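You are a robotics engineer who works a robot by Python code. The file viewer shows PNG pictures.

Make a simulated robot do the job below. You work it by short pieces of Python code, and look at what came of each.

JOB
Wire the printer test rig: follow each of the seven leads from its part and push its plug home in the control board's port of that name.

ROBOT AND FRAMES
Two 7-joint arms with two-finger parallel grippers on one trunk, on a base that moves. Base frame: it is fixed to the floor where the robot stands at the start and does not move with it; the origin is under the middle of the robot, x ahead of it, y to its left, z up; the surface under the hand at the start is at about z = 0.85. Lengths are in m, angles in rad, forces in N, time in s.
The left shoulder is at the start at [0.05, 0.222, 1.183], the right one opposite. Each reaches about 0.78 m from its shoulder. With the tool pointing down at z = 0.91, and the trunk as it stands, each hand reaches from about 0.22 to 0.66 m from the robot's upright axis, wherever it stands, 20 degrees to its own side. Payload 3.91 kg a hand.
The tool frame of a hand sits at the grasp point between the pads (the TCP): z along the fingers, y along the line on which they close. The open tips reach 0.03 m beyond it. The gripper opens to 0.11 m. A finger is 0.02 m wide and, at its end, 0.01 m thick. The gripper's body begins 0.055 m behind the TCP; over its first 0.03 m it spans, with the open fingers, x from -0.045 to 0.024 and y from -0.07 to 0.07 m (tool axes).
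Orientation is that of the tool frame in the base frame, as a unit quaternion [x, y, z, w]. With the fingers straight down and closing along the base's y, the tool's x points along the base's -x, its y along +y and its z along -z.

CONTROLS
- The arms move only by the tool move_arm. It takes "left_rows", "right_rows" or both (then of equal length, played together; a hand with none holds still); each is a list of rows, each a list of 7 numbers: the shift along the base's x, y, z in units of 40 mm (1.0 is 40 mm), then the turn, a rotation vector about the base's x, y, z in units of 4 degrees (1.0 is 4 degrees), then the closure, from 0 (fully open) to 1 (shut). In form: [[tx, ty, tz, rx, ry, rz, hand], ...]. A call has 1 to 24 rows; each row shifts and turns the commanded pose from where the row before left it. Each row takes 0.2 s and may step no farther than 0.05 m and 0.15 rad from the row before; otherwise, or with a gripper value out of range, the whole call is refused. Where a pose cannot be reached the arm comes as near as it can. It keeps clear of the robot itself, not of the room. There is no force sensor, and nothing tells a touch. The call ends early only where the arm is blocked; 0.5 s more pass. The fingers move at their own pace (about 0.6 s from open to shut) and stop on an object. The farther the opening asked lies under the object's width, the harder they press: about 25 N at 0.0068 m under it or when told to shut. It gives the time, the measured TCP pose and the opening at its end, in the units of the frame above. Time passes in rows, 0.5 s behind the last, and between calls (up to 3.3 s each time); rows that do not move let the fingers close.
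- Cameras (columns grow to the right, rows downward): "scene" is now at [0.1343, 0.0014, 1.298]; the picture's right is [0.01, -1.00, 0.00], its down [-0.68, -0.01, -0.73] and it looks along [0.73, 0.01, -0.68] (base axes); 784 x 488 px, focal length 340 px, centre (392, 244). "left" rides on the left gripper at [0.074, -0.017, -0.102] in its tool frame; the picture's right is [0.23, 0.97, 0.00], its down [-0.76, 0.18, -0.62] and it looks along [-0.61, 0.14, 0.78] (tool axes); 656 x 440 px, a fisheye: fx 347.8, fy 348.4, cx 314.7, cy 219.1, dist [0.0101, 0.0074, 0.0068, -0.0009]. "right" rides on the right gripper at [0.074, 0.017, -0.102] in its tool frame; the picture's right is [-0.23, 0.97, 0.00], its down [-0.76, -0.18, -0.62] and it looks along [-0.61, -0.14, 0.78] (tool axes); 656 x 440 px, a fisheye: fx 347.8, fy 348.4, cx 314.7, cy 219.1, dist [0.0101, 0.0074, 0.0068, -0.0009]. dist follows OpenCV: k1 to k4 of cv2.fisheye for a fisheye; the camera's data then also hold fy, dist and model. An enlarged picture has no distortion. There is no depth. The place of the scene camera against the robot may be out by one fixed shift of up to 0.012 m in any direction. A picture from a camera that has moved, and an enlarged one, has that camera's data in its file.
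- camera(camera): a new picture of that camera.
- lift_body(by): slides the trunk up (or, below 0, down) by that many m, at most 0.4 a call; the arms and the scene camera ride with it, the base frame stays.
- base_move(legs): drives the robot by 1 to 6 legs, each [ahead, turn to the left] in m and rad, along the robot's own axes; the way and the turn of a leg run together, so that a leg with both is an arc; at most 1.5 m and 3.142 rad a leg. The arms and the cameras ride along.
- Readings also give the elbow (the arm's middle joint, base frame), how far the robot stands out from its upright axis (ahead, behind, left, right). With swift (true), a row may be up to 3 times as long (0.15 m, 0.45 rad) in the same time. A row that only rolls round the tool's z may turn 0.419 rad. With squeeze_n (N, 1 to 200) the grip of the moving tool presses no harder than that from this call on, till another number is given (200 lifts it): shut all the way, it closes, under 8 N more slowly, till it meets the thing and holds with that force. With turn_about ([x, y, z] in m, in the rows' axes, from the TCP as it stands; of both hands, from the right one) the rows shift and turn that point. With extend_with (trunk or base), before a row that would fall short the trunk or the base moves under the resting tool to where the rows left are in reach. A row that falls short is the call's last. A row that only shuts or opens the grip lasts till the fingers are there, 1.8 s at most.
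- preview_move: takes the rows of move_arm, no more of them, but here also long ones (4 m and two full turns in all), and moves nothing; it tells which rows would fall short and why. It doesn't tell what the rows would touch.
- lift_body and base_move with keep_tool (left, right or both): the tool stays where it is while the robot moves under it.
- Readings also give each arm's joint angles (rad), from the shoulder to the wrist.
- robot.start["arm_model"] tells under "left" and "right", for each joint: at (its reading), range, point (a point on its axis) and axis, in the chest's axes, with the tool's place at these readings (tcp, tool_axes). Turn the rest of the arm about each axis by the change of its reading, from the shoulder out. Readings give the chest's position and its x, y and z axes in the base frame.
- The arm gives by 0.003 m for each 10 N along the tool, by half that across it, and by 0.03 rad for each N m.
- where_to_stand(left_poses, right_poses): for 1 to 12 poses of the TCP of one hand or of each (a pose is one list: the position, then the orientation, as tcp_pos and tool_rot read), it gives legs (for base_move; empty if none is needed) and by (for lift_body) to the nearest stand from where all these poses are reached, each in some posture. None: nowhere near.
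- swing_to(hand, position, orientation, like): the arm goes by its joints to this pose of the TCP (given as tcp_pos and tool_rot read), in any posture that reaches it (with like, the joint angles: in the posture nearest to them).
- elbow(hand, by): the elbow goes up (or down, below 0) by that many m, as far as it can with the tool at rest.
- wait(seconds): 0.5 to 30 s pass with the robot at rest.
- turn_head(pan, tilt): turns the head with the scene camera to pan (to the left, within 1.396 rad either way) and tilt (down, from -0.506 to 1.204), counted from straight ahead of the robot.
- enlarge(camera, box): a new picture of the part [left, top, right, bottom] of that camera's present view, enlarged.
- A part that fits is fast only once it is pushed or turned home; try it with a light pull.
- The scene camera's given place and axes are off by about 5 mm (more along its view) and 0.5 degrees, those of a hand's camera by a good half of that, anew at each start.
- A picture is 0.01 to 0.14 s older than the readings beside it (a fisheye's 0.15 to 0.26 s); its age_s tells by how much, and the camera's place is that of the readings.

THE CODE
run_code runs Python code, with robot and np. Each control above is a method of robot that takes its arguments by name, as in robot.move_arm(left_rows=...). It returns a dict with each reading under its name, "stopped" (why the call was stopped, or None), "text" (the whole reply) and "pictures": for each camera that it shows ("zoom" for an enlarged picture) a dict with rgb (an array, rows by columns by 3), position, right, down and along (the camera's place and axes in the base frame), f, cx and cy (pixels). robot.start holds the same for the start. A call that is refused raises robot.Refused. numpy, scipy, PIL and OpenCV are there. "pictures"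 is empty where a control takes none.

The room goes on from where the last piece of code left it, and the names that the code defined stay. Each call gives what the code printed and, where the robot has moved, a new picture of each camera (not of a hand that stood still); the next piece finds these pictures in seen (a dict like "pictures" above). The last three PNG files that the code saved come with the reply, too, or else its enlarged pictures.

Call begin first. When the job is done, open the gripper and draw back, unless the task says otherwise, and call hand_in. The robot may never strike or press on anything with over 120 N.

Request:
begin()

```text
The code runs in /workdir/runs/start0.
time_s: 0.0
left_tcp_pos: [0.326, 0.1009, 1.1543]
left_tool_rot: [0.0, 1.0, -0.001, 0.0]
left_width: 0.1099
left_joint angles: [1.972, 0.625, -1.428, 2.035, 2.039, -1.749, 1.477]
left_elbow: [0.2829, 0.381, 1.2821]
right_tcp_pos: [0.498, -0.2098, 1.0955]
right_tool_rot: [0.0, 1.0, 0.0, 0.001]
right_width: 0.1104
right_joint angles: [1.703, 0.696, -1.433, 1.478, -1.489, 1.801, -2.344]
right_elbow: [0.2912, -0.3976, 1.2181]
trunk travel left (down, up): [-0.425, 0.057]
robot x, y, heading: [-0.0007, 0.0001, 0.0]
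stands out: [0.546, 0.293, 0.441, 0.464]
chest position: [-0.0003, -0.0003, 1.1829]
chest axes: [[1.0, 0.0, 0.0], [0.0, 1.0, 0.0], [0.0, 0.0, 1.0]]
head pan, tilt: [0.014, 0.749]
at 0 s; pictures: scene, right, left
```

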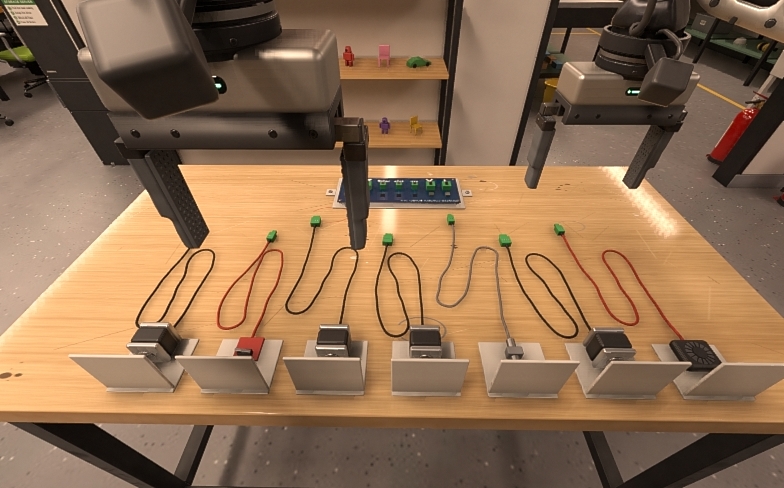

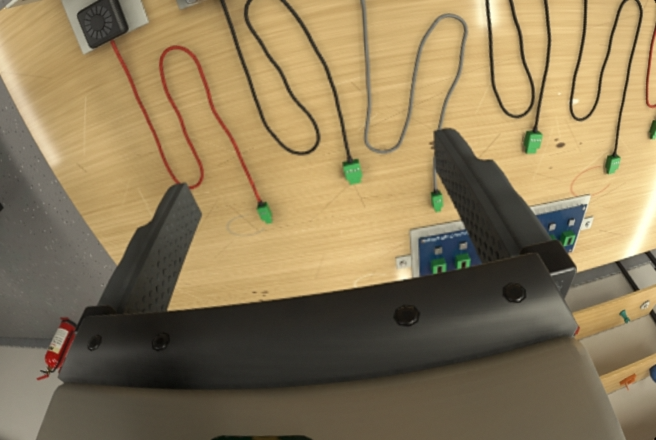

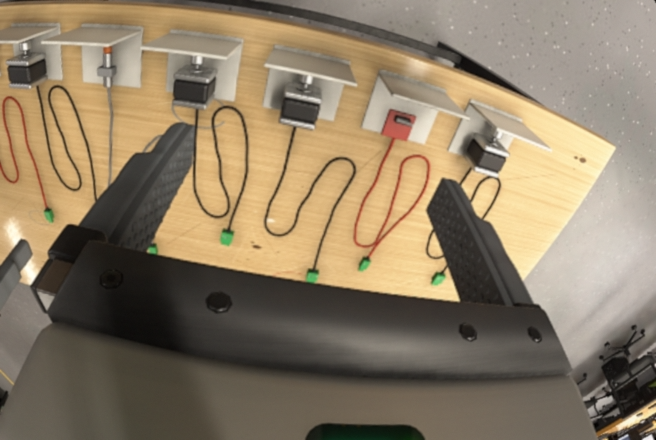

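```python
import numpy as np, cv2
from PIL import Image
print(robot.start.keys())
print(robot.start['arm_model'])
for k,v in robot.start['pictures'].items():
    print(k,{a:b for a,b in v.items() if a!='rgb'})
r=robot.enlarge(camera='scene', box=[320,160,480,230])
print(r['text'])
r=robot.enlarge(camera='scene', box=[60,300,400,420])
r=robot.enlarge(camera='scene', box=[390,300,784,420])
```

```text
dict_keys(['stopped', 'text', 'time_s', 'left_tcp_pos', 'left_tool_rot', 'left_width', 'left_joint angles', 'left_elbow', 'right_tcp_pos', 'right_tool_rot', 'right_width', 'right_joint angles', 'right_elbow', 'trunk travel left (down, up)', 'robot x, y, heading', 'stands out', 'chest position', 'chest axes', 'head pan, tilt', 'pictures', 'arm_model'])
{'left': {'at': [1.9717, 0.62518, -1.42716, 2.03488, 2.0382, -1.74952, 1.47602], 'range': [[-1.15192, 2.96706], [-0.40143, 2.56563], [-2.56563, 2.56563], [0.03491, 2.51327], [-2.86234, 2.86234], [-2.00713, 2.00713], [-3.00197, 3.00197]], 'point': [[0.05, 0.1578, 0.0], [0.05, 0.2222, 0.0], [0.1167, 0.2745, 0.0283], [0.2817, 0.3804, 0.1013], [0.3079, 0.2934, 0.1266], [0.3261, 0.1015, 0.1616], [0.3261, 0.1015, 0.1066]], 'axis': [[0.0, -1.0, 0.0], [-0.3903, 0.0, 0.9207], [-0.7465, -0.5852, -0.3165], [0.4634, -0.1161, -0.8785], [-0.0928, 0.9796, -0.1784], [-0.9955, -0.0943, 0.0001], [0.0001, 0.0006, 1.0]], 'slides': [False, False, False, False, False, False, False], 'tcp': [0.3261, 0.1014, -0.0284], 'tool_axes': [[-1.0, 0.0003, 0.0001], [0.0003, 1.0, -0.0006], [-0.0001, -0.0006, -1.0]]}, 'right': {'at': [1.70292, 0.69604, -1.43344, 1.47777, -1.48824, 1.80066, -2.34328], 'range': [[-1.15192, 2.96706], [-0.40143, 2.56563], [-2.56563, 2.56563], [0.03491, 2.51327], [-2.86234, 2.86234], [-2.00713, 2.00713], [-3.00197, 3.00197]], 'point':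 [[0.05, -0.1578, 0.0], [0.05, -0.2222, 0.0], [0.1179, -0.2795, 0.009], [0.2886, -0.3979, 0.0345], [0.3653, -0.3478, 0.0571], [0.4984, -0.2112, 0.1017], [0.4984, -0.2112, 0.0467]], 'axis': [[0.0, -1.0, 0.0], [0.1318, 0.0, -0.9913], [0.7607, -0.6412, 0.1011], [-0.2175, -0.105, 0.9704], [0.6796, 0.6973, 0.2278], [-0.7161, 0.698, 0.0], [0.0, 0.0, -1.0]], 'slides': [False, False, False, False, False, False, False], 'tcp': [0.4984, -0.2112, -0.0883], 'tool_axes': [[-1.0, 0.0001, 0.0], [0.0001, 1.0, 0.0], [0.0, 0.0, -1.0]]}}
scene {'position': array([0.1343, 0.0014, 1.298 ]), 'right': array([ 0.0145, -0.9999,  0.    ]), 'down': array([-0.6804, -0.0099, -0.7328]), 'along': array([ 0.7327,  0.0107, -0.6805]), 'f': 340.4, 'cx': 392.0, 'cy': 244.0, 'age_s': 0.024}
right {'position': array([ 0.425 , -0.1937,  1.1964]), 'right': array([2.266e-01, 9.740e-01, 6.000e-04]), 'down': array([ 0.7613, -0.1775,  0.6237]), 'along': array([ 0.6076, -0.1409, -0.7817]), 'f': 347.8, 'cx': 314.7, 'cy': 219.1, 'fy': 348.4, 'dist': array([ 0.0101,  0.0074,  0.0068, -0.0009]), 'model': 'fisheye', 'age_s': 0.231}
left {'position': array([0.2527, 0.0841, 1.2573]), 'right': array([-2.254e-01,  9.743e-01, -4.000e-04]), 'down': array([0.7614, 0.1765, 0.6238]), 'along': array([ 0.6078,  0.1403, -0.7816]), 'f': 347.8, 'cx': 314.7, 'cy': 219.1, 'fy': 348.4, 'dist': array([ 0.0101,  0.0074,  0.0068, -0.0009]), 'model': 'fisheye', 'age_s': 0.204}
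4.90 times; it has an f, cx and cy of its own
at 0 s; pictures: 002_zoom.png, 003_zoom.png, 004_zoom.png
```

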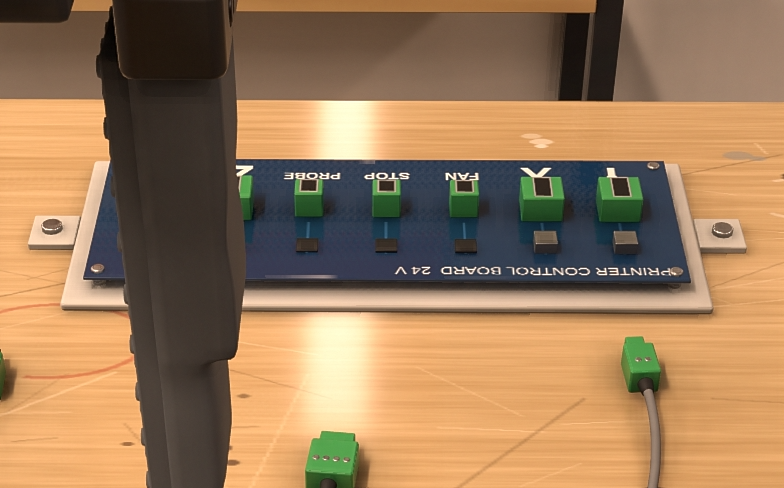

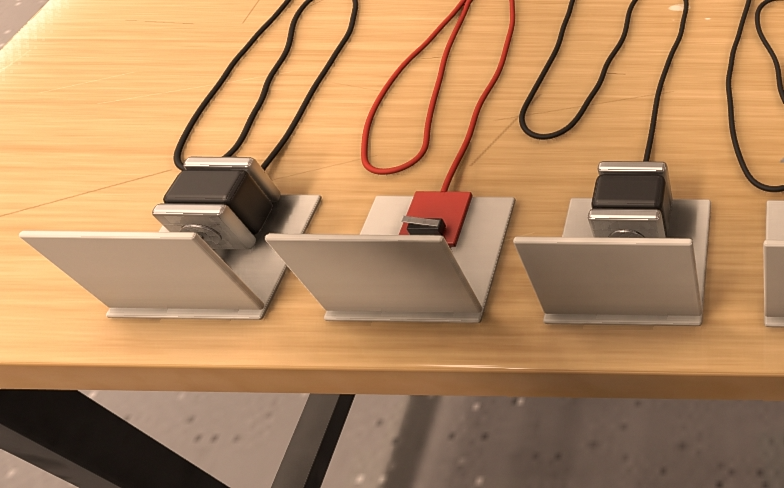

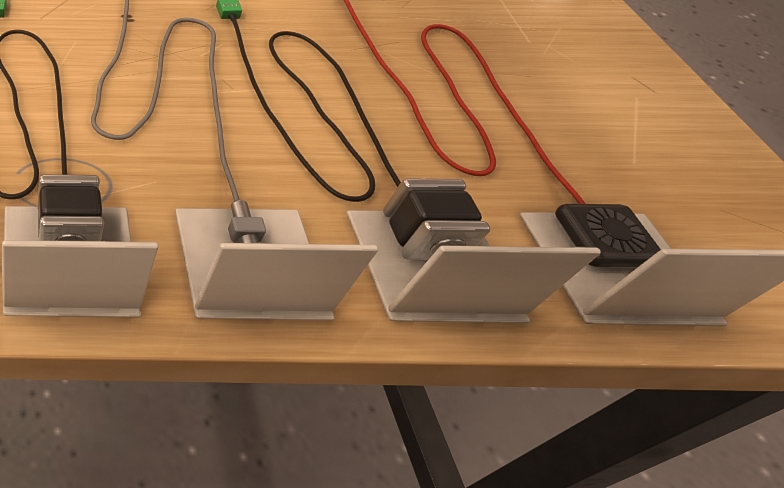

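```python
lib = r'''
import numpy as np, cv2
from PIL import Image
from scipy.spatial.transform import Rotation as Rot
np.set_printoptions(precision=4, suppress=True, linewidth=160)
def ray(p,u,v):
    if p.get('model')=='fisheye':
        K=np.array([[p['f'],0,p['cx']],[0,p['fy'],p['cy']],[0,0,1.]])
        xy=cv2.fisheye.undistortPoints(np.array([[[u,v]]],float),K,np.array(p['dist'],float))[0,0]
    else:
        xy=np.array([(u-p['cx'])/p['f'],(v-p['cy'])/p.get('fy',p['f'])])
    d=np.array(p['right'])*xy[0]+np.array(p['down'])*xy[1]+np.array(p['along'])
    return d/np.linalg.norm(d)
def onz(p,u,v,z):
    d=ray(p,u,v); o=np.array(p['position'])
    return o+d*(z-o[2])/d[2]
def proj(p,X):
    X=np.atleast_2d(np.array(X,float))-np.array(p['position'])
    c=np.stack([X@np.array(p['right']),X@np.array(p['down']),X@np.array(p['along'])],1)
    if p.get('model')=='fisheye':
        r=np.hypot(c[:,0],c[:,1]); th=np.arctan2(r,c[:,2]); k=p['dist']
        td=th*(1+k[0]*th**2+k[1]*th**4+k[2]*th**6+k[3]*th**8)
        s=td/np.maximum(r,1e-12)
        return np.stack([p['cx']+p['f']*c[:,0]*s,p['cy']+p['fy']*c[:,1]*s],1)
    return np.stack([p['cx']+p['f']*c[:,0]/c[:,2],p['cy']+p.get('fy',p['f'])*c[:,1]/c[:,2]],1)
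def tri(obs):
    A=np.zeros((3,3));b=np.zeros(3);L=[]
    for p,u,v in obs:
        d=ray(p,u,v);o=np.array(p['position']);M=np.eye(3)-np.outer(d,d);A+=M;b+=M@o;L.append((M,o))
    X=np.linalg.solve(A,b)
    return X,[float(np.linalg.norm(M@(X-o))) for M,o in L]
def save(a,name): Image.fromarray(np.ascontiguousarray(a)).save(name)
'''
open('lib.py','w').write(lib); exec(lib)
S=robot.start['pictures']['scene'];L0=robot.start['pictures']['left'];R0=robot.start['pictures']['right']
print(tri([(S,388,240),(L0,227,237),(R0,533,142)]))
print(tri([(S,559,230),(L0,48,215),(R0,265,212)]))
print(tri([(S,315,221),(L0,313,275),(R0,612,163)]))
for uv in [(335,207),(466,207),(340,178),(460,178),(80,392),(170,392),(391,393),(464,393),(690,398),(0,420),(784,425),(150,165),(635,165)]:
    print(uv,onz(S,*uv,0.85))
```

```text
(array([0.6293, 0.0247, 0.8559]), [0.00980993168416032, 0.005240336993749461, 0.005146421930694206])
(array([ 0.6628, -0.3183,  0.8549]), [0.00875136139690453, 0.0029558711282190306, 0.0059952356218280906])
(array([0.6833, 0.1757, 0.8559]), [0.007552010007012202, 0.004978826321826185, 0.0032826840685968076])
(335, 207) [0.7339 0.135  0.85  ]
(466, 207) [ 0.7381 -0.1519  0.85  ]
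(340, 178) [0.8519 0.139  0.85  ]
(460, 178) [ 0.8561 -0.1543  0.85  ]
(80, 392) [0.3242 0.4152 0.85  ]
(170, 392) [0.326  0.2967 0.85  ]
(391, 393) [0.3289 0.0056 0.85  ]
(464, 393) [ 0.3303 -0.0904  0.85  ]
(690, 398) [ 0.328  -0.3833  0.85  ]
(0, 420) [0.2883 0.4907 0.85  ]
(784, 425) [ 0.2966 -0.4784  0.85  ]
(150, 165) [0.9069 0.6367 0.85  ]
(635, 165) [ 0.9251 -0.6137  0.85  ]
at 0 s; pictures: none, as the robot has not moved
```

```python
lib2 = r'''
ST={}
def upd(r):
    for k,v in r.items():
        if k not in('pictures','text','arm_model'): ST[k]=v
    return r
GR={'left':0.0,'right':0.0}
def pose(h): return np.array(ST[h+'_tcp_pos']),Rot.from_quat(ST[h+'_tool_rot'])
RD=Rot.from_quat([0,1,0,0])
def rz(d): return Rot.from_euler('z',d,degrees=True)
def ry(d): return Rot.from_euler('y',d,degrees=True)
def rx(d): return Rot.from_euler('x',d,degrees=True)
def mkrows(p0,R0,p1,R1,g,step=0.03,astep=0.12,n=None):
    dp=np.array(p1)-p0; rv=(R1*R0.inv()).as_rotvec()
    if n is None: n=max(1,int(np.ceil(max(np.linalg.norm(dp)/step,np.linalg.norm(rv)/astep))))
    return [list(map(float,list(dp/n/0.04)+list(np.degrees(rv)/n/4)+[g])) for i in range(n)]
def show(h=None):
    for k in ([h] if h else ['left','right']):
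        p,R=pose(k); M=R.as_matrix()
        print(k,'p',p,'z',M[:,2],'y',M[:,1],'w',ST[k+'_width'],'q',np.round(ST[k+'_joint angles'],2),'elb',ST[k+'_elbow'])
def play(h,rows,**kw):
    r=None
    for i in range(0,len(rows),24):
        r=upd(robot.move_arm(**{h+'_rows':rows[i:i+24]},**kw))
        if r['stopped']:
            print('STOPPED',r['stopped']); break
    return r
def goto(h,p=None,R=None,g=None,step=0.03,astep=0.12,**kw):
    p0,R0=pose(h)
    if p is None: p=p0
    if R is None: R=R0
    if g is not None: GR[h]=g
    return play(h,mkrows(p0,R0,p,R,GR[h],step,astep),**kw)
def prev(h,wps,start=None):
    p0,R0=pose(h) if start is None else start
    rows=[]
    for p,R in wps:
        rows+=mkrows(p0,R0,p,R,GR[h],n=1); p0=np.array(p);R0=R
    r=robot.preview_move(**{h+'_rows':rows}); print(r['text']); return r
def P(p,R): return list(map(float,list(p)+list(R.as_quat())))
'''
open('lib2.py','w').write(lib2); exec(lib2)
upd(robot.start); show()
r=prev('left',[([0.40,0.25,1.15],RD),([0.50,0.25,1.15],rz(-90)*RD),([0.50,0.25,1.12],rz(-179)*RD)])
r=prev('left',[([0.40,0.25,1.15],RD),([0.50,0.25,1.15],rz(90)*RD),([0.50,0.25,1.12],rz(179)*RD)])
r=prev('right',[([0.50,-0.21,1.12],rz(-90)*RD),([0.50,-0.21,1.12],rz(-179)*RD)])
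r=prev('right',[([0.50,-0.21,1.12],rz(90)*RD),([0.50,-0.21,1.12],rz(179)*RD)])
```

```text
left p [0.326  0.1009 1.1543] z [ 0.    -0.002 -1.   ] y [ 0.     1.    -0.002] w 0.1099 q [ 1.97  0.62 -1.43  2.04  2.04 -1.75  1.48] elb [0.2829, 0.381, 1.2821]
right p [ 0.498  -0.2098  1.0955] z [ 0.002  0.    -1.   ] y [0. 1. 0.] w 0.1104 q [ 1.7   0.7  -1.43  1.48 -1.49  1.8  -2.34] elb [0.2912, -0.3976, 1.2181]
every row is in reach
left hand would fall short: row 3 (row 3: joint 3, 7 at its end (1 is at the shoulder); short by 0.011 m and 0.524 rad; another posture of the arm reaches the last pose; with extend_with the robot looks for a place from which the rows are in reach)
every row is in reach
right hand would fall short: row 1, 2 (row 1: joint 7 at its end (1 is at the shoulder); short by 0.014 m and 0.908 rad; another posture of the arm reaches the last pose; with extend_with the robot looks for a place from which the rows are in reach)
at 0 s; pictures: scene
```

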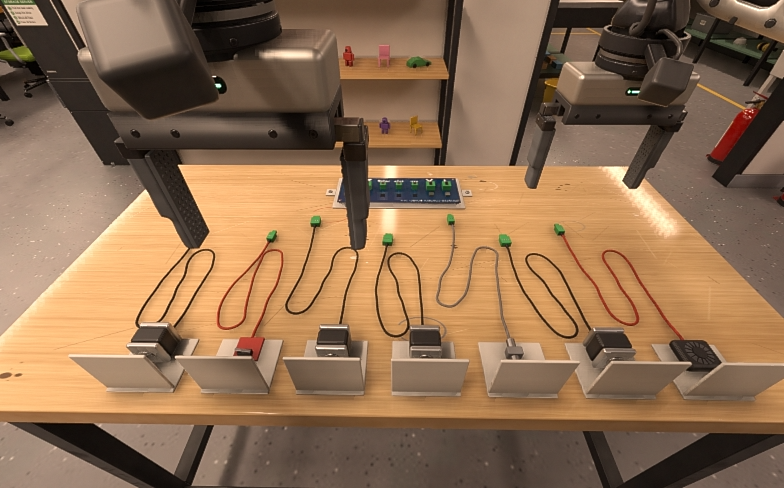

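```python
goto('left',[0.40,0.25,1.15],RD)
goto('left',[0.50,0.25,1.15],rz(-90)*RD)
goto('left',[0.50,0.25,1.08],rz(-179)*RD)
goto('right',[0.50,-0.21,1.12],rz(-90)*RD)
goto('right',[0.50,-0.21,1.08],rz(-179)*RD)
show()
```

```text
left p [0.4984 0.2499 1.0814] z [ 0.    -0.004 -1.   ] y [ 0.022  -0.9998  0.004 ] w 0.1099 q [ 1.74  0.79 -1.54  1.48  1.68 -1.73 -2.41] elb [0.2685, 0.4187, 1.2238]
right p [ 0.5001 -0.2106  1.081 ] z [ 0.002 -0.004 -1.   ] y [ 0.024  -0.9997  0.004 ] w 0.1104 q [ 1.74  0.7  -1.53  1.48 -1.46  1.73  0.77] elb [0.2891, -0.3989, 1.224]
at 14 s; pictures: scene, right, left
```

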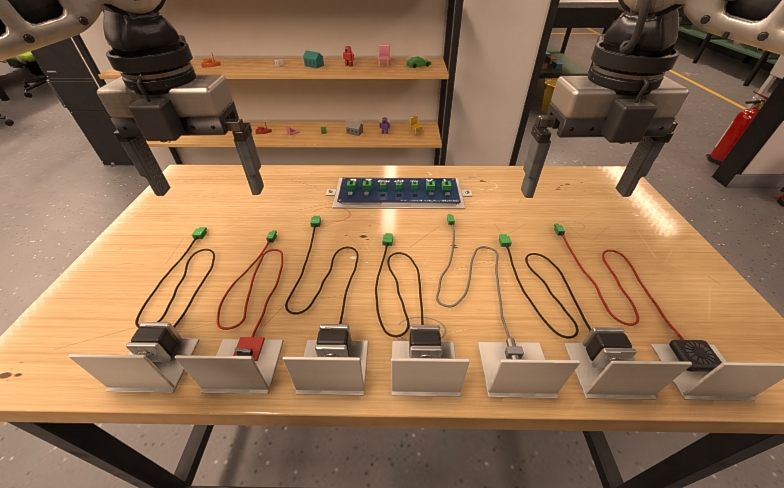

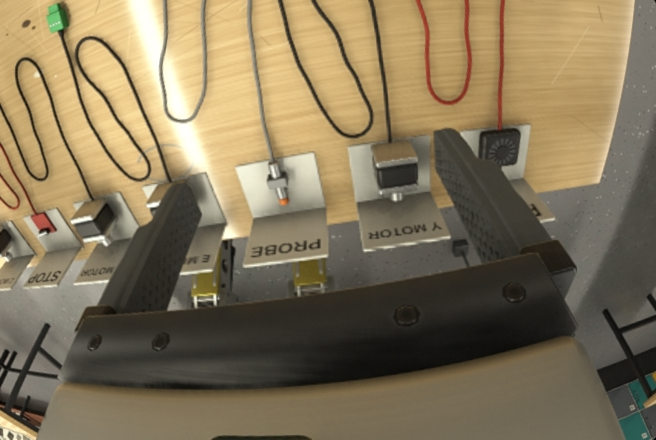

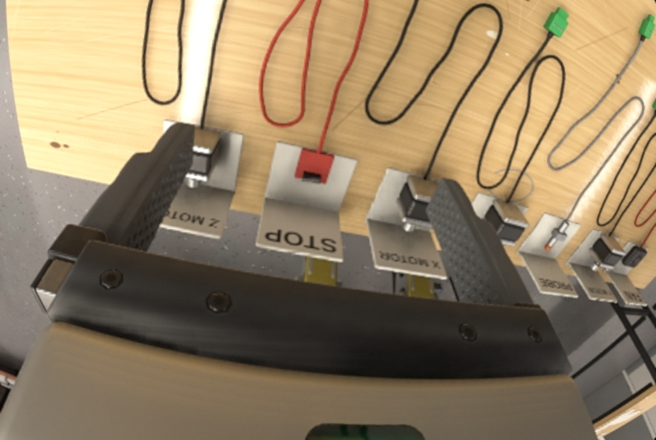

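```python
S1=seen['scene']
def zoom(cam,box,name=None,rot=False):
    r=robot.enlarge(camera=cam,box=[int(b) for b in box]); p=r['pictures']['zoom']
    if name: save(p['rgb'][::-1,::-1] if rot else p['rgb'],name)
    return p
zb=zoom('scene',[330,150,470,237],'a.png',True)
z1=zoom('right',[0,140,330,320],'b.png',True)
z2=zoom('left',[130,110,656,330],'c.png',True)
```

```text
at 14 s; pictures: a.png, b.png, c.png
```

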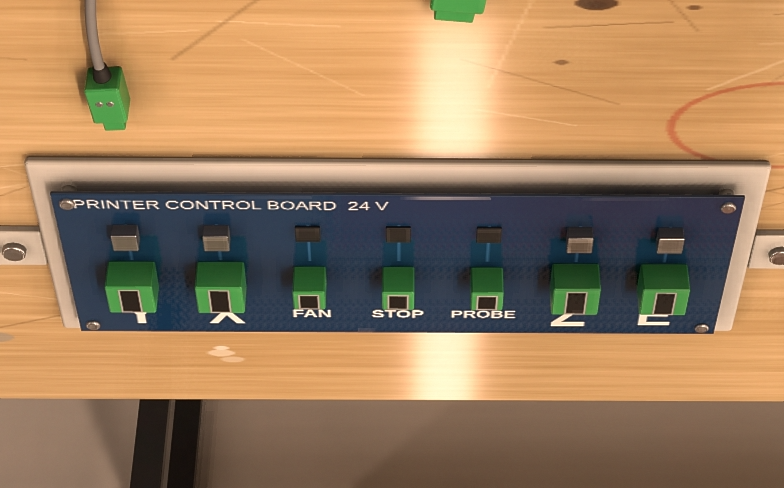

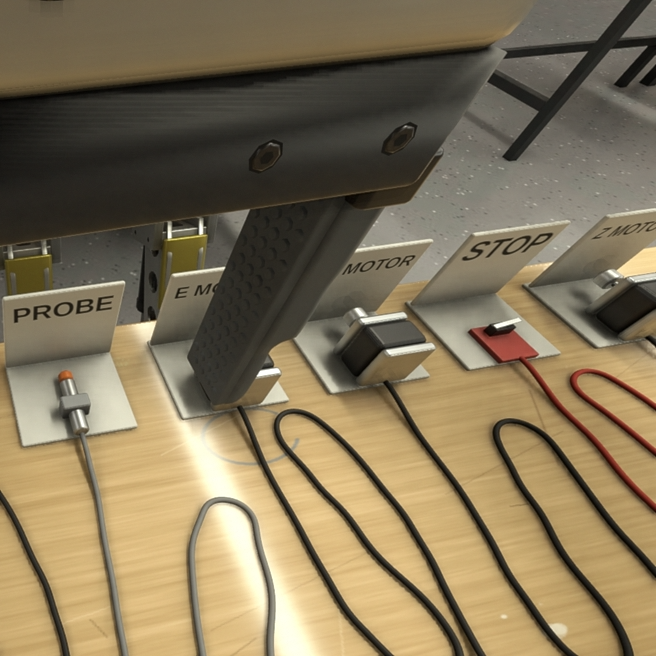

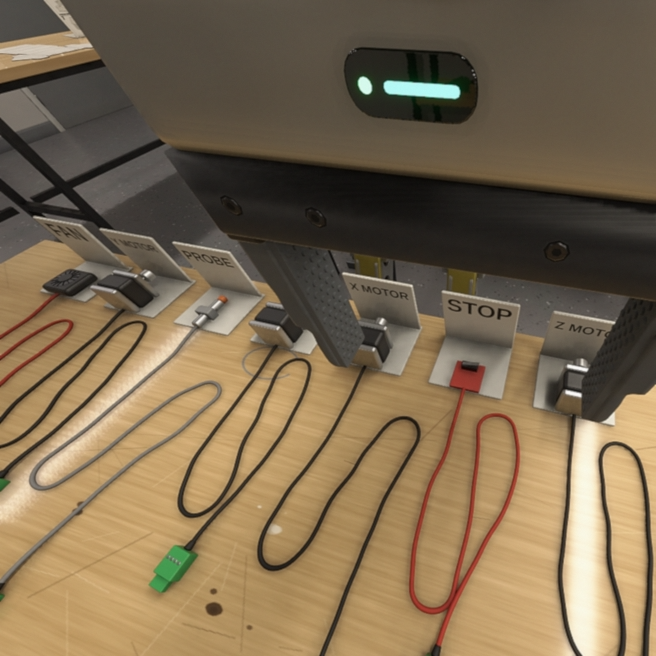

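```python
za=zoom('scene',[120,205,380,365],'a.png')
zb2=zoom('scene',[330,205,590,365],'b.png')
zc=zoom('scene',[480,205,740,365],'c.png')
```

```text
at 14 s; pictures: a.png, b.png, c.png
```

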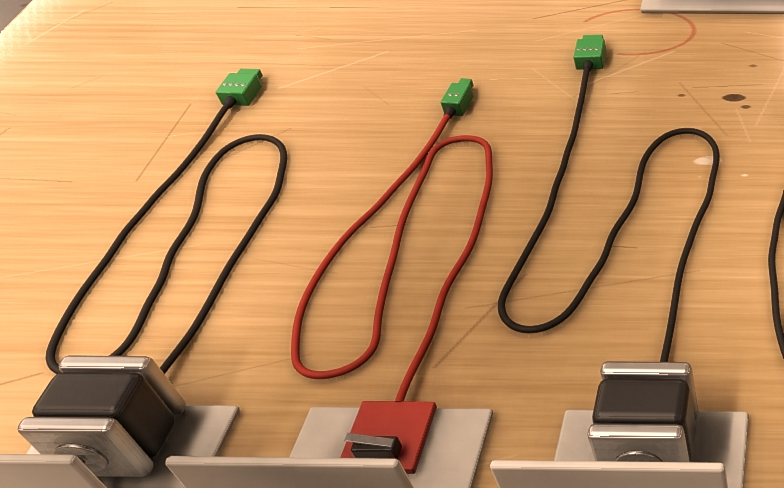

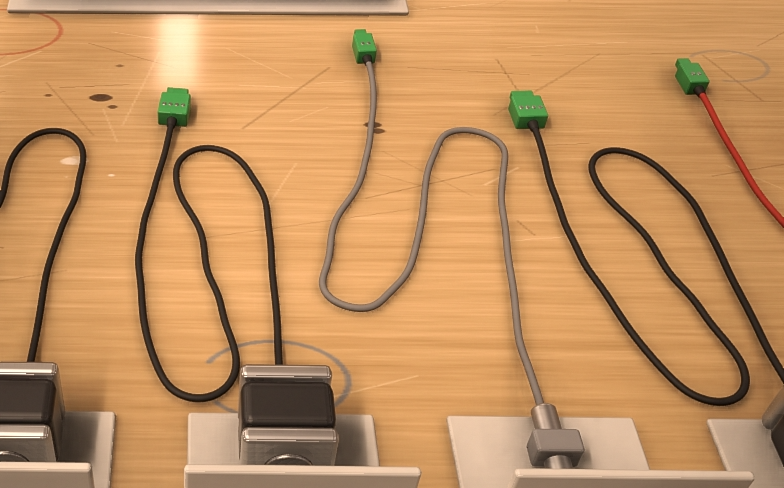

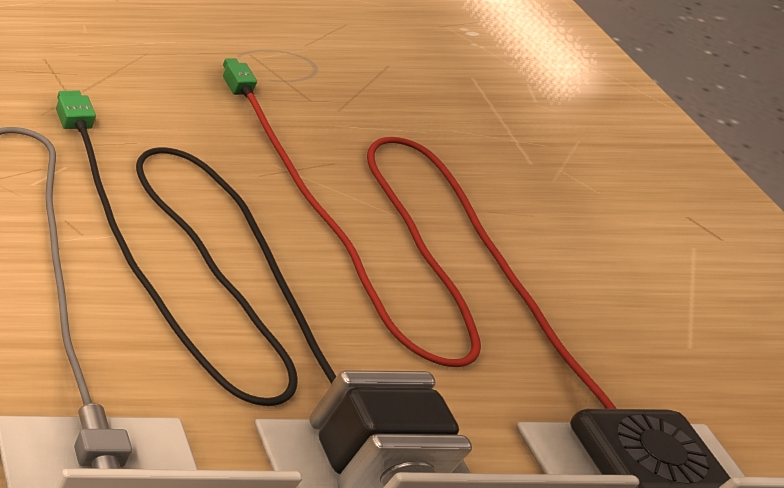

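```python
goto('right',[0.50,-0.21,1.10],rz(-90)*RD)
goto('right',[0.52,-0.18,1.08],RD)
r=prev('right',[([0.70,-0.08,0.98],RD)])
r=prev('right',[([0.66,-0.08,0.98],RD)])
goto('left',[0.50,0.25,1.12],rz(-90)*RD)
goto('left',[0.50,0.25,1.08],RD)
show()
upd(robot.turn_head(pan=0,tilt=1.2))
```

```text
right hand would fall short: row 1 (row 1: the arm is stretched; short by 0.091 m and 0.0 rad; no clear posture reaches the last pose from here; it does with the base 0.2 m ahead and 0.0 to the left; with extend_with the robot looks for a place from which the rows are in reach)
right hand would fall short: row 1 (row 1: the arm is stretched; short by 0.048 m and 0.0 rad; no clear posture reaches the last pose from here; it does with the base 0.1 m ahead and 0.0 to the left; it does with the tool turned by [0.0, -0.524, 0.0] rad about the base axes; with extend_with the robot looks for a place from which the rows are in reach)
left p [0.4988 0.2503 1.0803] z [-0.004  0.    -1.   ] y [ 0.002  1.    -0.   ] w 0.1099 q [ 1.8   0.79 -1.63  1.48  1.72 -1.69  0.7 ] elb [0.2677, 0.42, 1.2339]
right p [ 0.5216 -0.1805  1.0799] z [ 0.  0. -1.] y [0.002 1.    0.   ] w 0.1104 q [ 1.67  0.58 -1.44  1.36 -1.52  1.76 -2.35] elb [0.3082, -0.3684, 1.2129]
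at 28 s; pictures: scene, right, left
```

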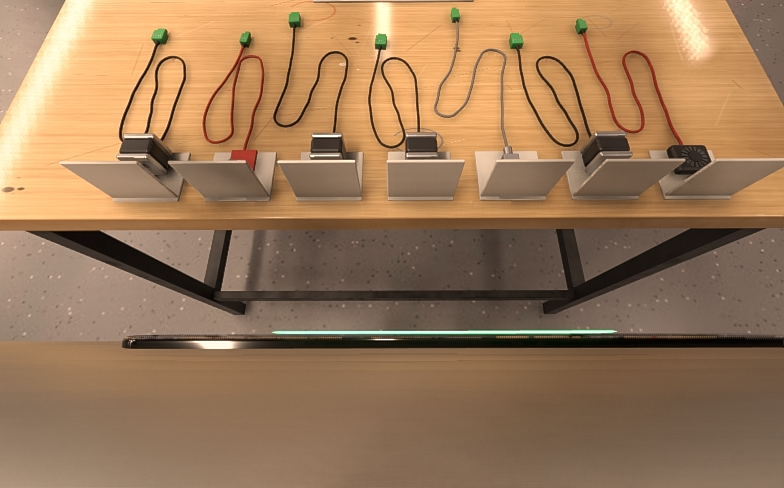

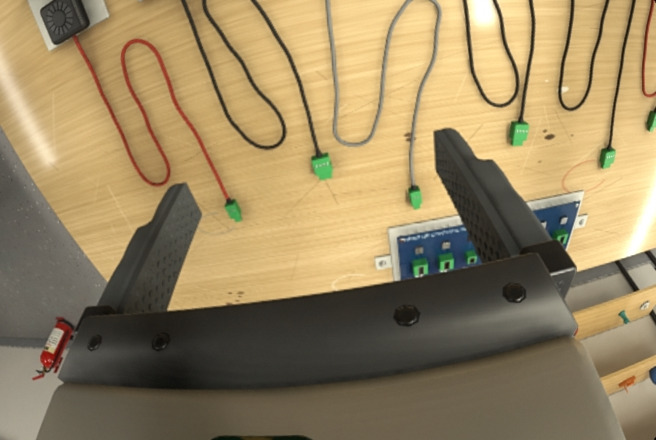

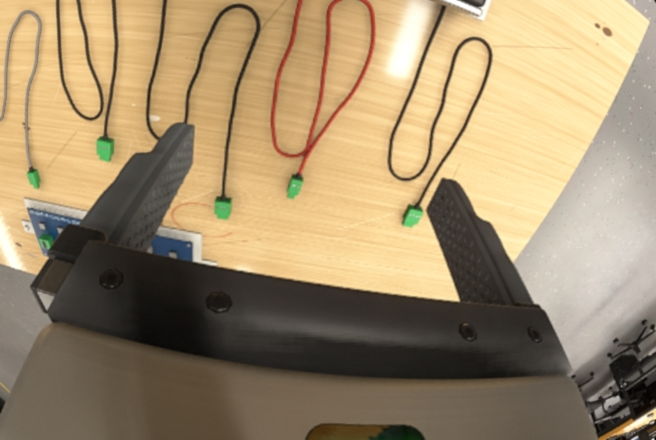

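```python
Sdown=seen['scene']
V={}
for nm,(pan,tilt) in {'L':(0.9,0.6),'R':(-0.9,0.6),'F':(0,0.45)}.items():
    r=upd(robot.turn_head(pan=pan,tilt=tilt))
    p=robot.camera(camera='scene')['pictures']['scene']; V[nm]=p; save(p['rgb'],nm+'.png')
for uv in [(243,314),(546,312)]: print(onz(Sdown,*uv,0))
for z in (0.1,0.15,0.2): print(onz(Sdown,390,300,z))
print(onz(Sdown,390,217,0.85))
print(ST['stands out'])
```

```text
[0.3168 0.5491 0.    ]
[ 0.3229 -0.5694  0.    ]
[0.3471 0.0065 0.1   ]
[0.3366 0.0062 0.15  ]
[0.326  0.0059 0.2   ]
[0.3014 0.0024 0.85  ]
[0.569, 0.293, 0.483, 0.434]
at 33 s; pictures: scene, L.png, R.png, F.png
```

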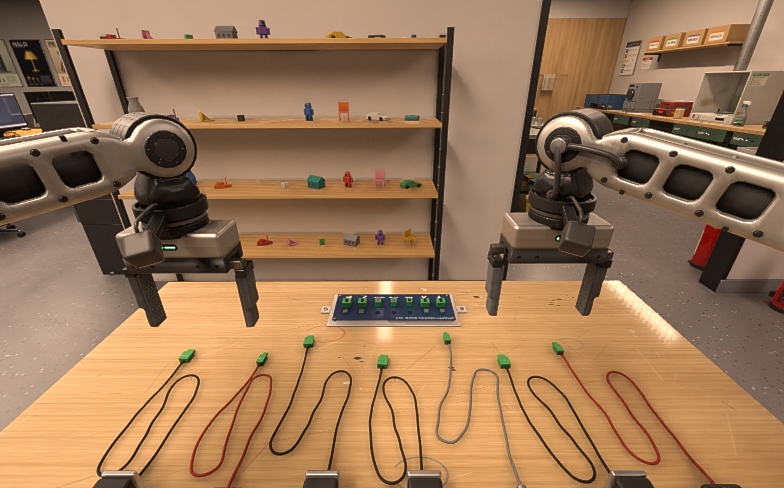

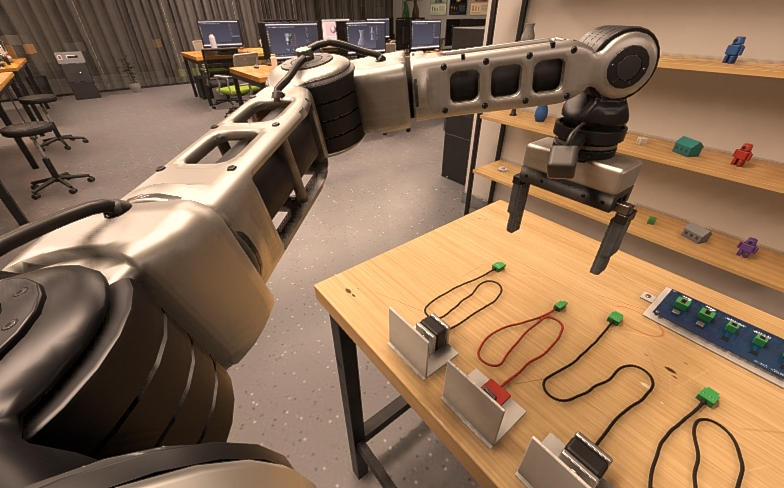

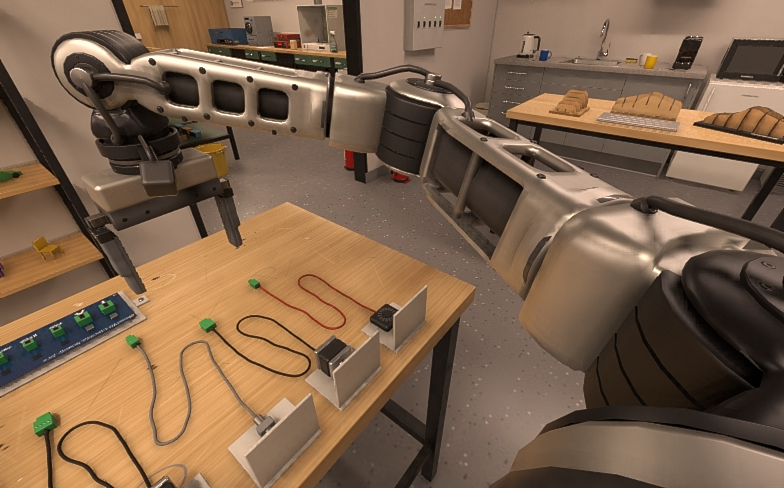

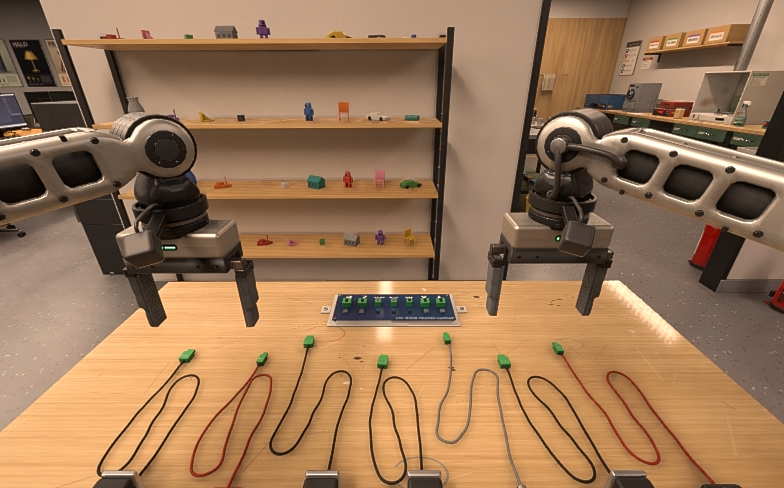

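```python
goto('left',[0.36,0.20,1.12],RD)
goto('right',[0.36,-0.20,1.12],RD)
F0=robot.camera(camera='scene')['pictures']['scene']
r=upd(robot.base_move(legs=[[-0.35,0]])); print(r['text'])
r=upd(robot.base_move(legs=[[0,1.5708]])); print(r['text'])
upd(robot.turn_head(pan=-0.5,tilt=0.6))
```

```text
time_s: 39.2
left_tcp_pos: [0.0114, 0.1992, 1.1192]
left_tool_rot: [-0.002, 1.0, -0.003, 0.002]
left_width: 0.1099
left_joint angles: [1.925, 0.942, -1.536, 2.061, 1.909, -1.744, 1.157]
left_elbow: [-0.1204, 0.4503, 1.2507]
right_tcp_pos: [0.0112, -0.1996, 1.119]
right_tool_rot: [0.0, 1.0, 0.0, 0.001]
right_width: 0.1104
right_joint angles: [1.756, 0.925, -1.332, 2.061, -1.281, 1.854, -1.948]
right_elbow: [-0.1082, -0.4478, 1.222]
trunk travel left (down, up): [-0.425, 0.057]
robot x, y, heading: [-0.3475, -0.0017, -0.001]
stands out: [0.406, 0.293, 0.511, 0.513]
chest position: [-0.3489, 0.0003, 1.1827]
chest axes: [[1.0, 0.0015, 0.0004], [-0.0015, 1.0, 0.0], [-0.0004, 0.0, 1.0]]
head pan, tilt: [-0.002, 0.45]
time_s: 42.1
left_tcp_pos: [-0.0064, 0.2308, 1.1185]
left_tool_rot: [-0.046, 0.999, -0.004, 0.003]
left_width: 0.1099
left_joint angles: [1.925, 0.942, -1.536, 2.061, 1.909, -1.744, 1.157]
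left_elbow: [-0.1594, 0.4705, 1.249]
right_tcp_pos: [0.0275, -0.1671, 1.1211]
right_tool_rot: [-0.042, 0.999, 0.0, 0.001]
right_width: 0.1104
right_joint angles: [1.756, 0.925, -1.332, 2.061, -1.281, 1.854, -1.948]
right_elbow: [-0.0723, -0.4261, 1.2256]
trunk travel left (down, up): [-0.425, 0.057]
robot x, y, heading: [-0.3455, 0.0018, 0.085]
stands out: [0.406, 0.293, 0.511, 0.513]
chest position: [-0.3488, 0.0003, 1.1827]
chest axes: [[0.9961, 0.0878, 0.0], [-0.0878, 0.9961, 0.0], [0.0, 0.0, 1.0]]
head pan, tilt: [-0.002, 0.45]
stopped in leg 1: the robot was blocked (the scanner: something stands in the base's way); the commanded pose is now the measured one
at 43 s; pictures: scene, right, left
```

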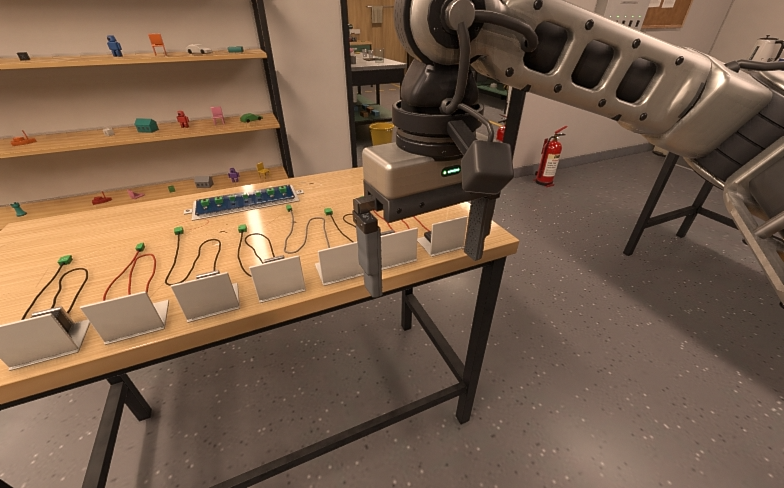

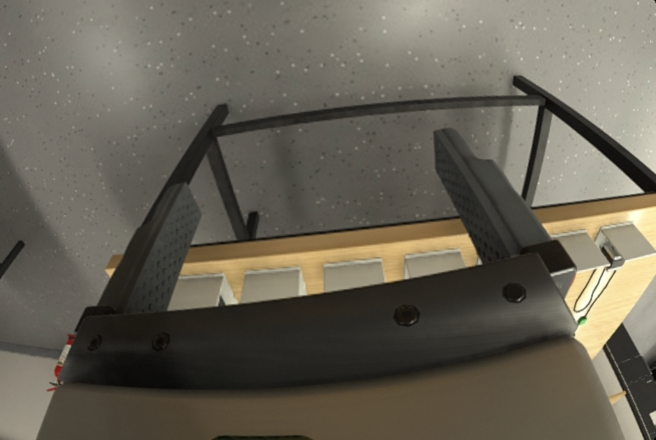

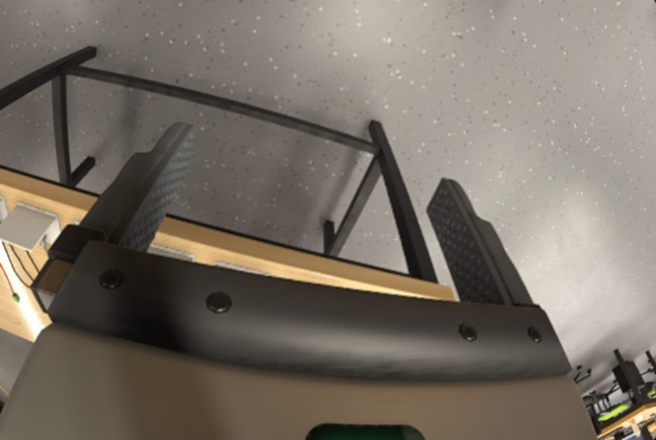

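```python
B0=seen['scene']
print('purple',tri([(V['F'],380,237),(B0,234,174)]))
print('red',tri([(V['F'],348,179),(B0,183,119)]))
print('shelf corner',tri([(V['F'],441,122),(B0,266,53)]))
print('shelf corner2',tri([(V['F'],437,193),(B0,279,125)]))
for uv in [(463,422),(405,329),(143,419),(545,184),(629,254)]: print(uv,onz(B0,*uv,0))
for nm,(pan,tilt) in {'L':(1.39,0.75),'R':(-1.39,0.75)}.items():
    r=upd(robot.turn_head(pan=pan,tilt=tilt))
    p=robot.camera(camera='scene')['pictures']['scene']; V[nm+'2']=p; save(p['rgb'],nm+'.png')
```

```text
purple (array([2.0169, 0.069 , 0.4729]), [0.0005885249292526032, 0.0005885249292525117])
red (array([2.1285, 0.2582, 0.7995]), [0.0007576347377665513, 0.0007576347377668253])
shelf corner (array([ 2.0313, -0.2582,  1.1262]), [0.0034356092618210623, 0.003435609261821103])
shelf corner2 (array([ 2.0873, -0.265 ,  0.723 ]), [0.004974169306242771, 0.004974169306242586])
(463, 422) [ 0.3152 -0.5685 -0.    ]
(405, 329) [ 0.8277 -0.5628  0.    ]
(143, 419) [0.8236 0.5695 0.    ]
(545, 184) [ 1.8809 -2.4877  0.    ]
(629, 254) [ 0.8186 -2.1821  0.    ]
at 49 s; pictures: scene, L.png, R.png
```

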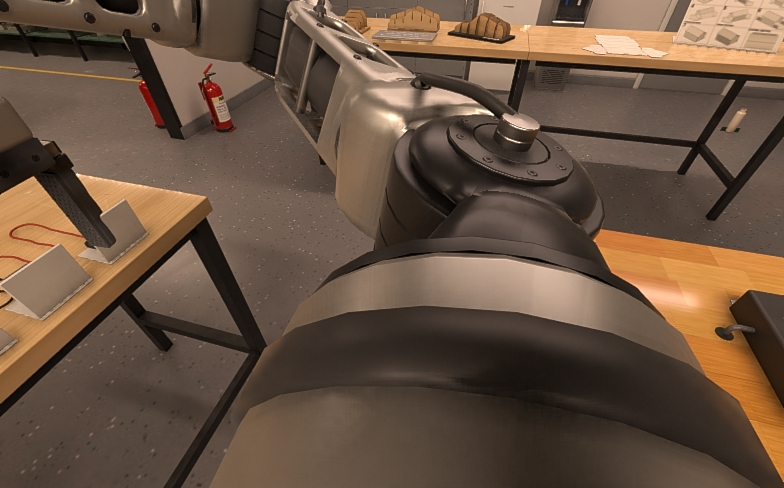

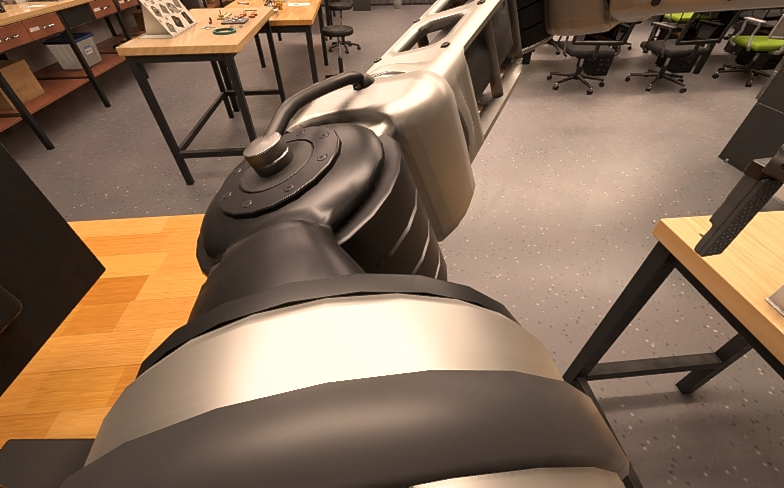

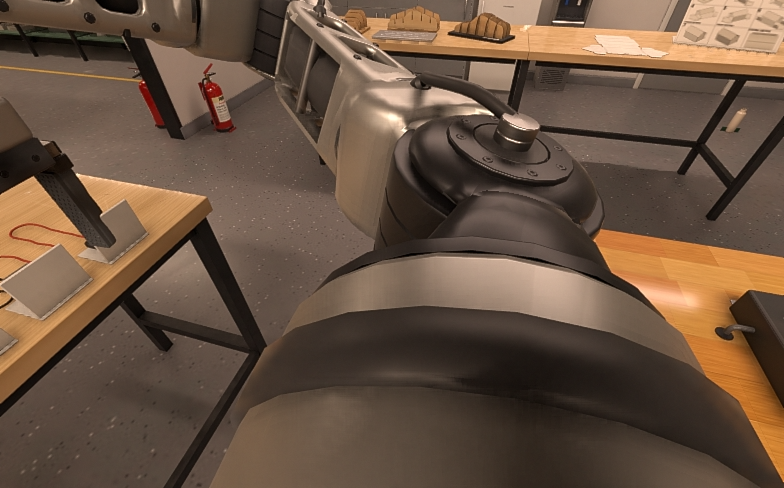

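```python
for uv in [(70,222),(200,215),(105,268),(0,440),(95,440)]: print('L',uv,onz(V['L2'],*uv,0.85))
for uv in [(600,231),(784,252),(730,305)]: print('R',uv,onz(V['R2'],*uv,0.85))
for uv in [(190,183),(718,160),(52,148)]: print('Lfloor',uv,onz(V['L2'],*uv,0.))
for uv in [(712,218),(178,138)]: print('Rfloor',uv,onz(V['R2'],*uv,0.))
r=upd(robot.base_move(legs=[[0.2,-0.085]])); print(r['stopped'],ST['robot x, y, heading'])
r=upd(robot.elbow(hand='left',by=-0.15)); print(r['stopped'])
r=upd(robot.elbow(hand='right',by=-0.15)); print(r['stopped'])
show(); print(ST['stands out'])
upd(robot.turn_head(pan=1.0,tilt=0.5))
```

```text
L (70, 222) [-0.9122  0.704   0.85  ]
L (200, 215) [-0.6516  0.7026  0.85  ]
L (105, 268) [-0.7729  0.5604  0.85  ]
L (0, 440) [-0.7528  0.2778  0.85  ]
L (95, 440) [-0.64   0.267  0.85 ]
R (600, 231) [-0.5492 -0.6988  0.85  ]
R (784, 252) [-0.873  -0.7258  0.85  ]
R (730, 305) [-0.7219 -0.5567  0.85  ]
Lfloor (190, 183) [-1.499   2.2264  0.    ]
Lfloor (718, 160) [2.3825 2.1731 0.    ]
Lfloor (52, 148) [-2.7682  2.857   0.    ]
Rfloor (712, 218) [-1.7289 -2.171   0.    ]
Rfloor (178, 138) [ 2.1642 -2.2055  0.    ]
None [-0.1444, 0.0101, 0.004]
None
None
left p [0.2146 0.2102 1.1191] z [ 0.004 -0.008 -1.   ] y [-0.008   0.9999 -0.008 ] w 0.1099 q [ 1.54  0.86 -1.04  2.05  1.79 -2.01  1.24] elb [0.1095, 0.445, 1.1815]
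right p [ 0.2157 -0.1888  1.1196] z [ 0.002  0.    -1.   ] y [0. 1. 0.] w 0.1104 q [ 1.6   0.88 -1.11  2.05 -1.32  1.98 -1.91] elb [0.1073, -0.4292, 1.1904]
[0.406, 0.293, 0.507, 0.508]
at 55 s; pictures: scene, right, left
```

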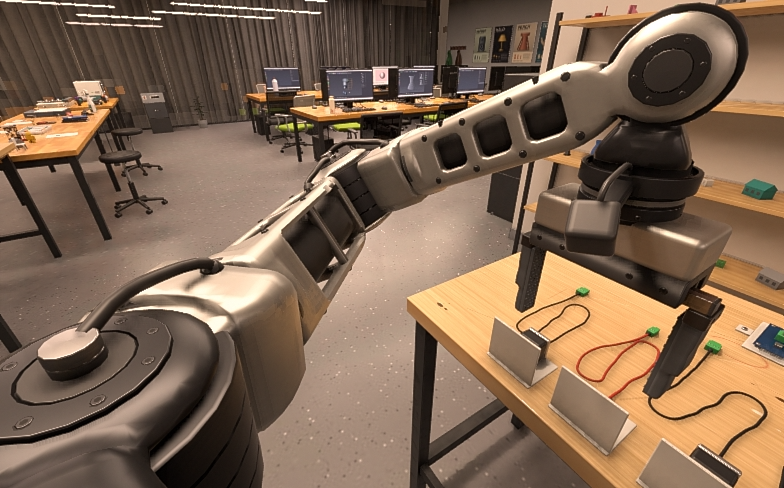

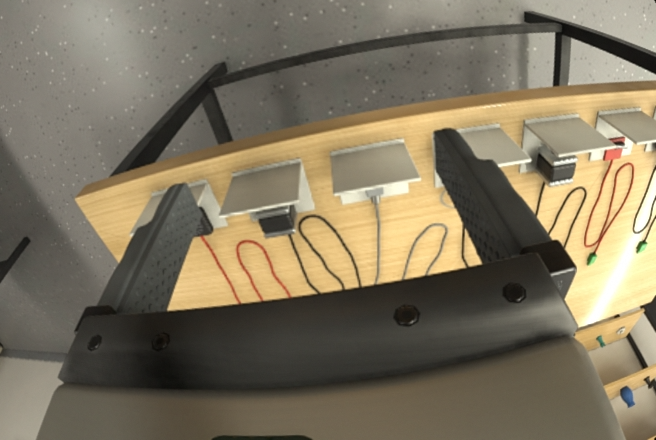

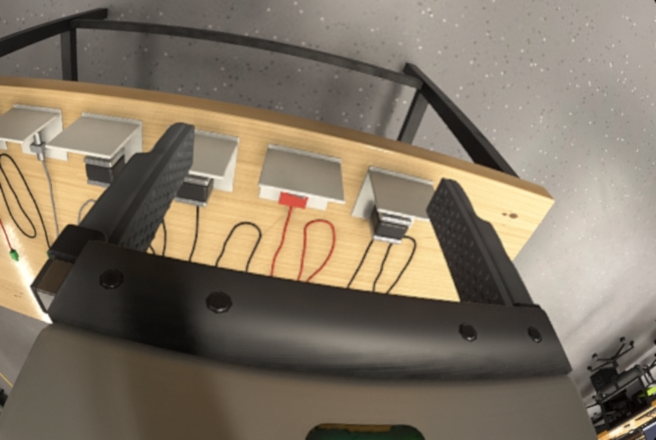

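```python
goto('left',[0.30,0.12,1.12],RD)
goto('right',[0.30,-0.10,1.12],RD)
show(); print(ST['stands out'])
r=upd(robot.base_move(legs=[[0.03,0],[0,0.8]])); print(r['stopped'],ST['robot x, y, heading'])
upd(robot.turn_head(pan=1.35,tilt=0.4))
```

```text
left p [0.3004 0.12   1.1208] z [-0.002 -0.002 -1.   ] y [ 0.002  1.    -0.002] w 0.1099 q [ 1.81  0.53 -1.47  1.62  1.79 -1.78  1.12] elb [0.1636, 0.3653, 1.2458]
right p [ 0.2981 -0.1012  1.1215] z [ 0.    -0.002 -1.   ] y [ 0.     1.    -0.002] w 0.1104 q [ 1.8   0.53 -1.46  1.63 -1.35  1.79 -2.  ] elb [0.1638, -0.3493, 1.2458]
[0.492, 0.293, 0.418, 0.42]
None [-0.1156, 0.0071, 0.8]
at 63 s; pictures: scene, right, left
```

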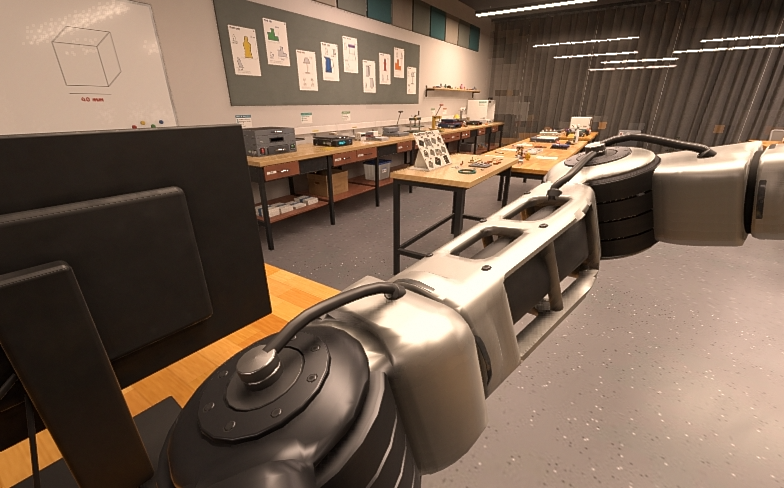

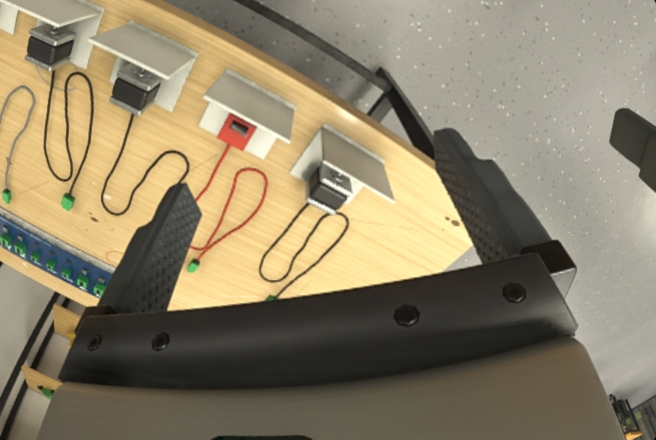

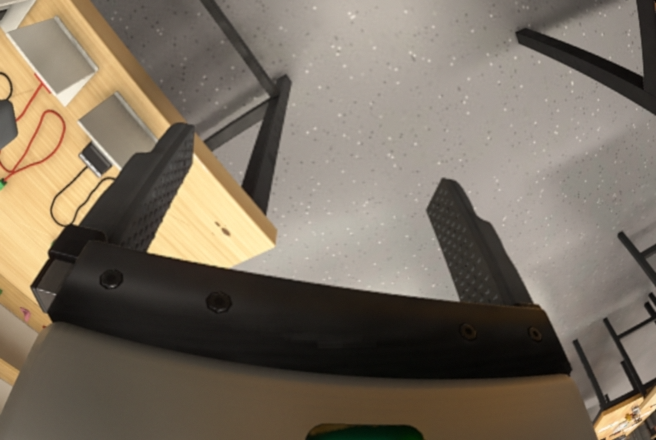

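```python
upd(robot.turn_head(pan=0,tilt=0.6))
r=upd(robot.base_move(legs=[[0,0.77],[1.3,0]])); print(r['stopped'],ST['robot x, y, heading'])
if not r['stopped']:
    r=upd(robot.base_move(legs=[[0,-1.5708]])); print(r['stopped'],ST['robot x, y, heading'])
    upd(robot.turn_head(pan=-0.4,tilt=0.6))
```

```text
None [-0.1073, 1.316, 1.56]
None [-0.1074, 1.3159, -0.012]
at 79 s; pictures: scene, right, left
```

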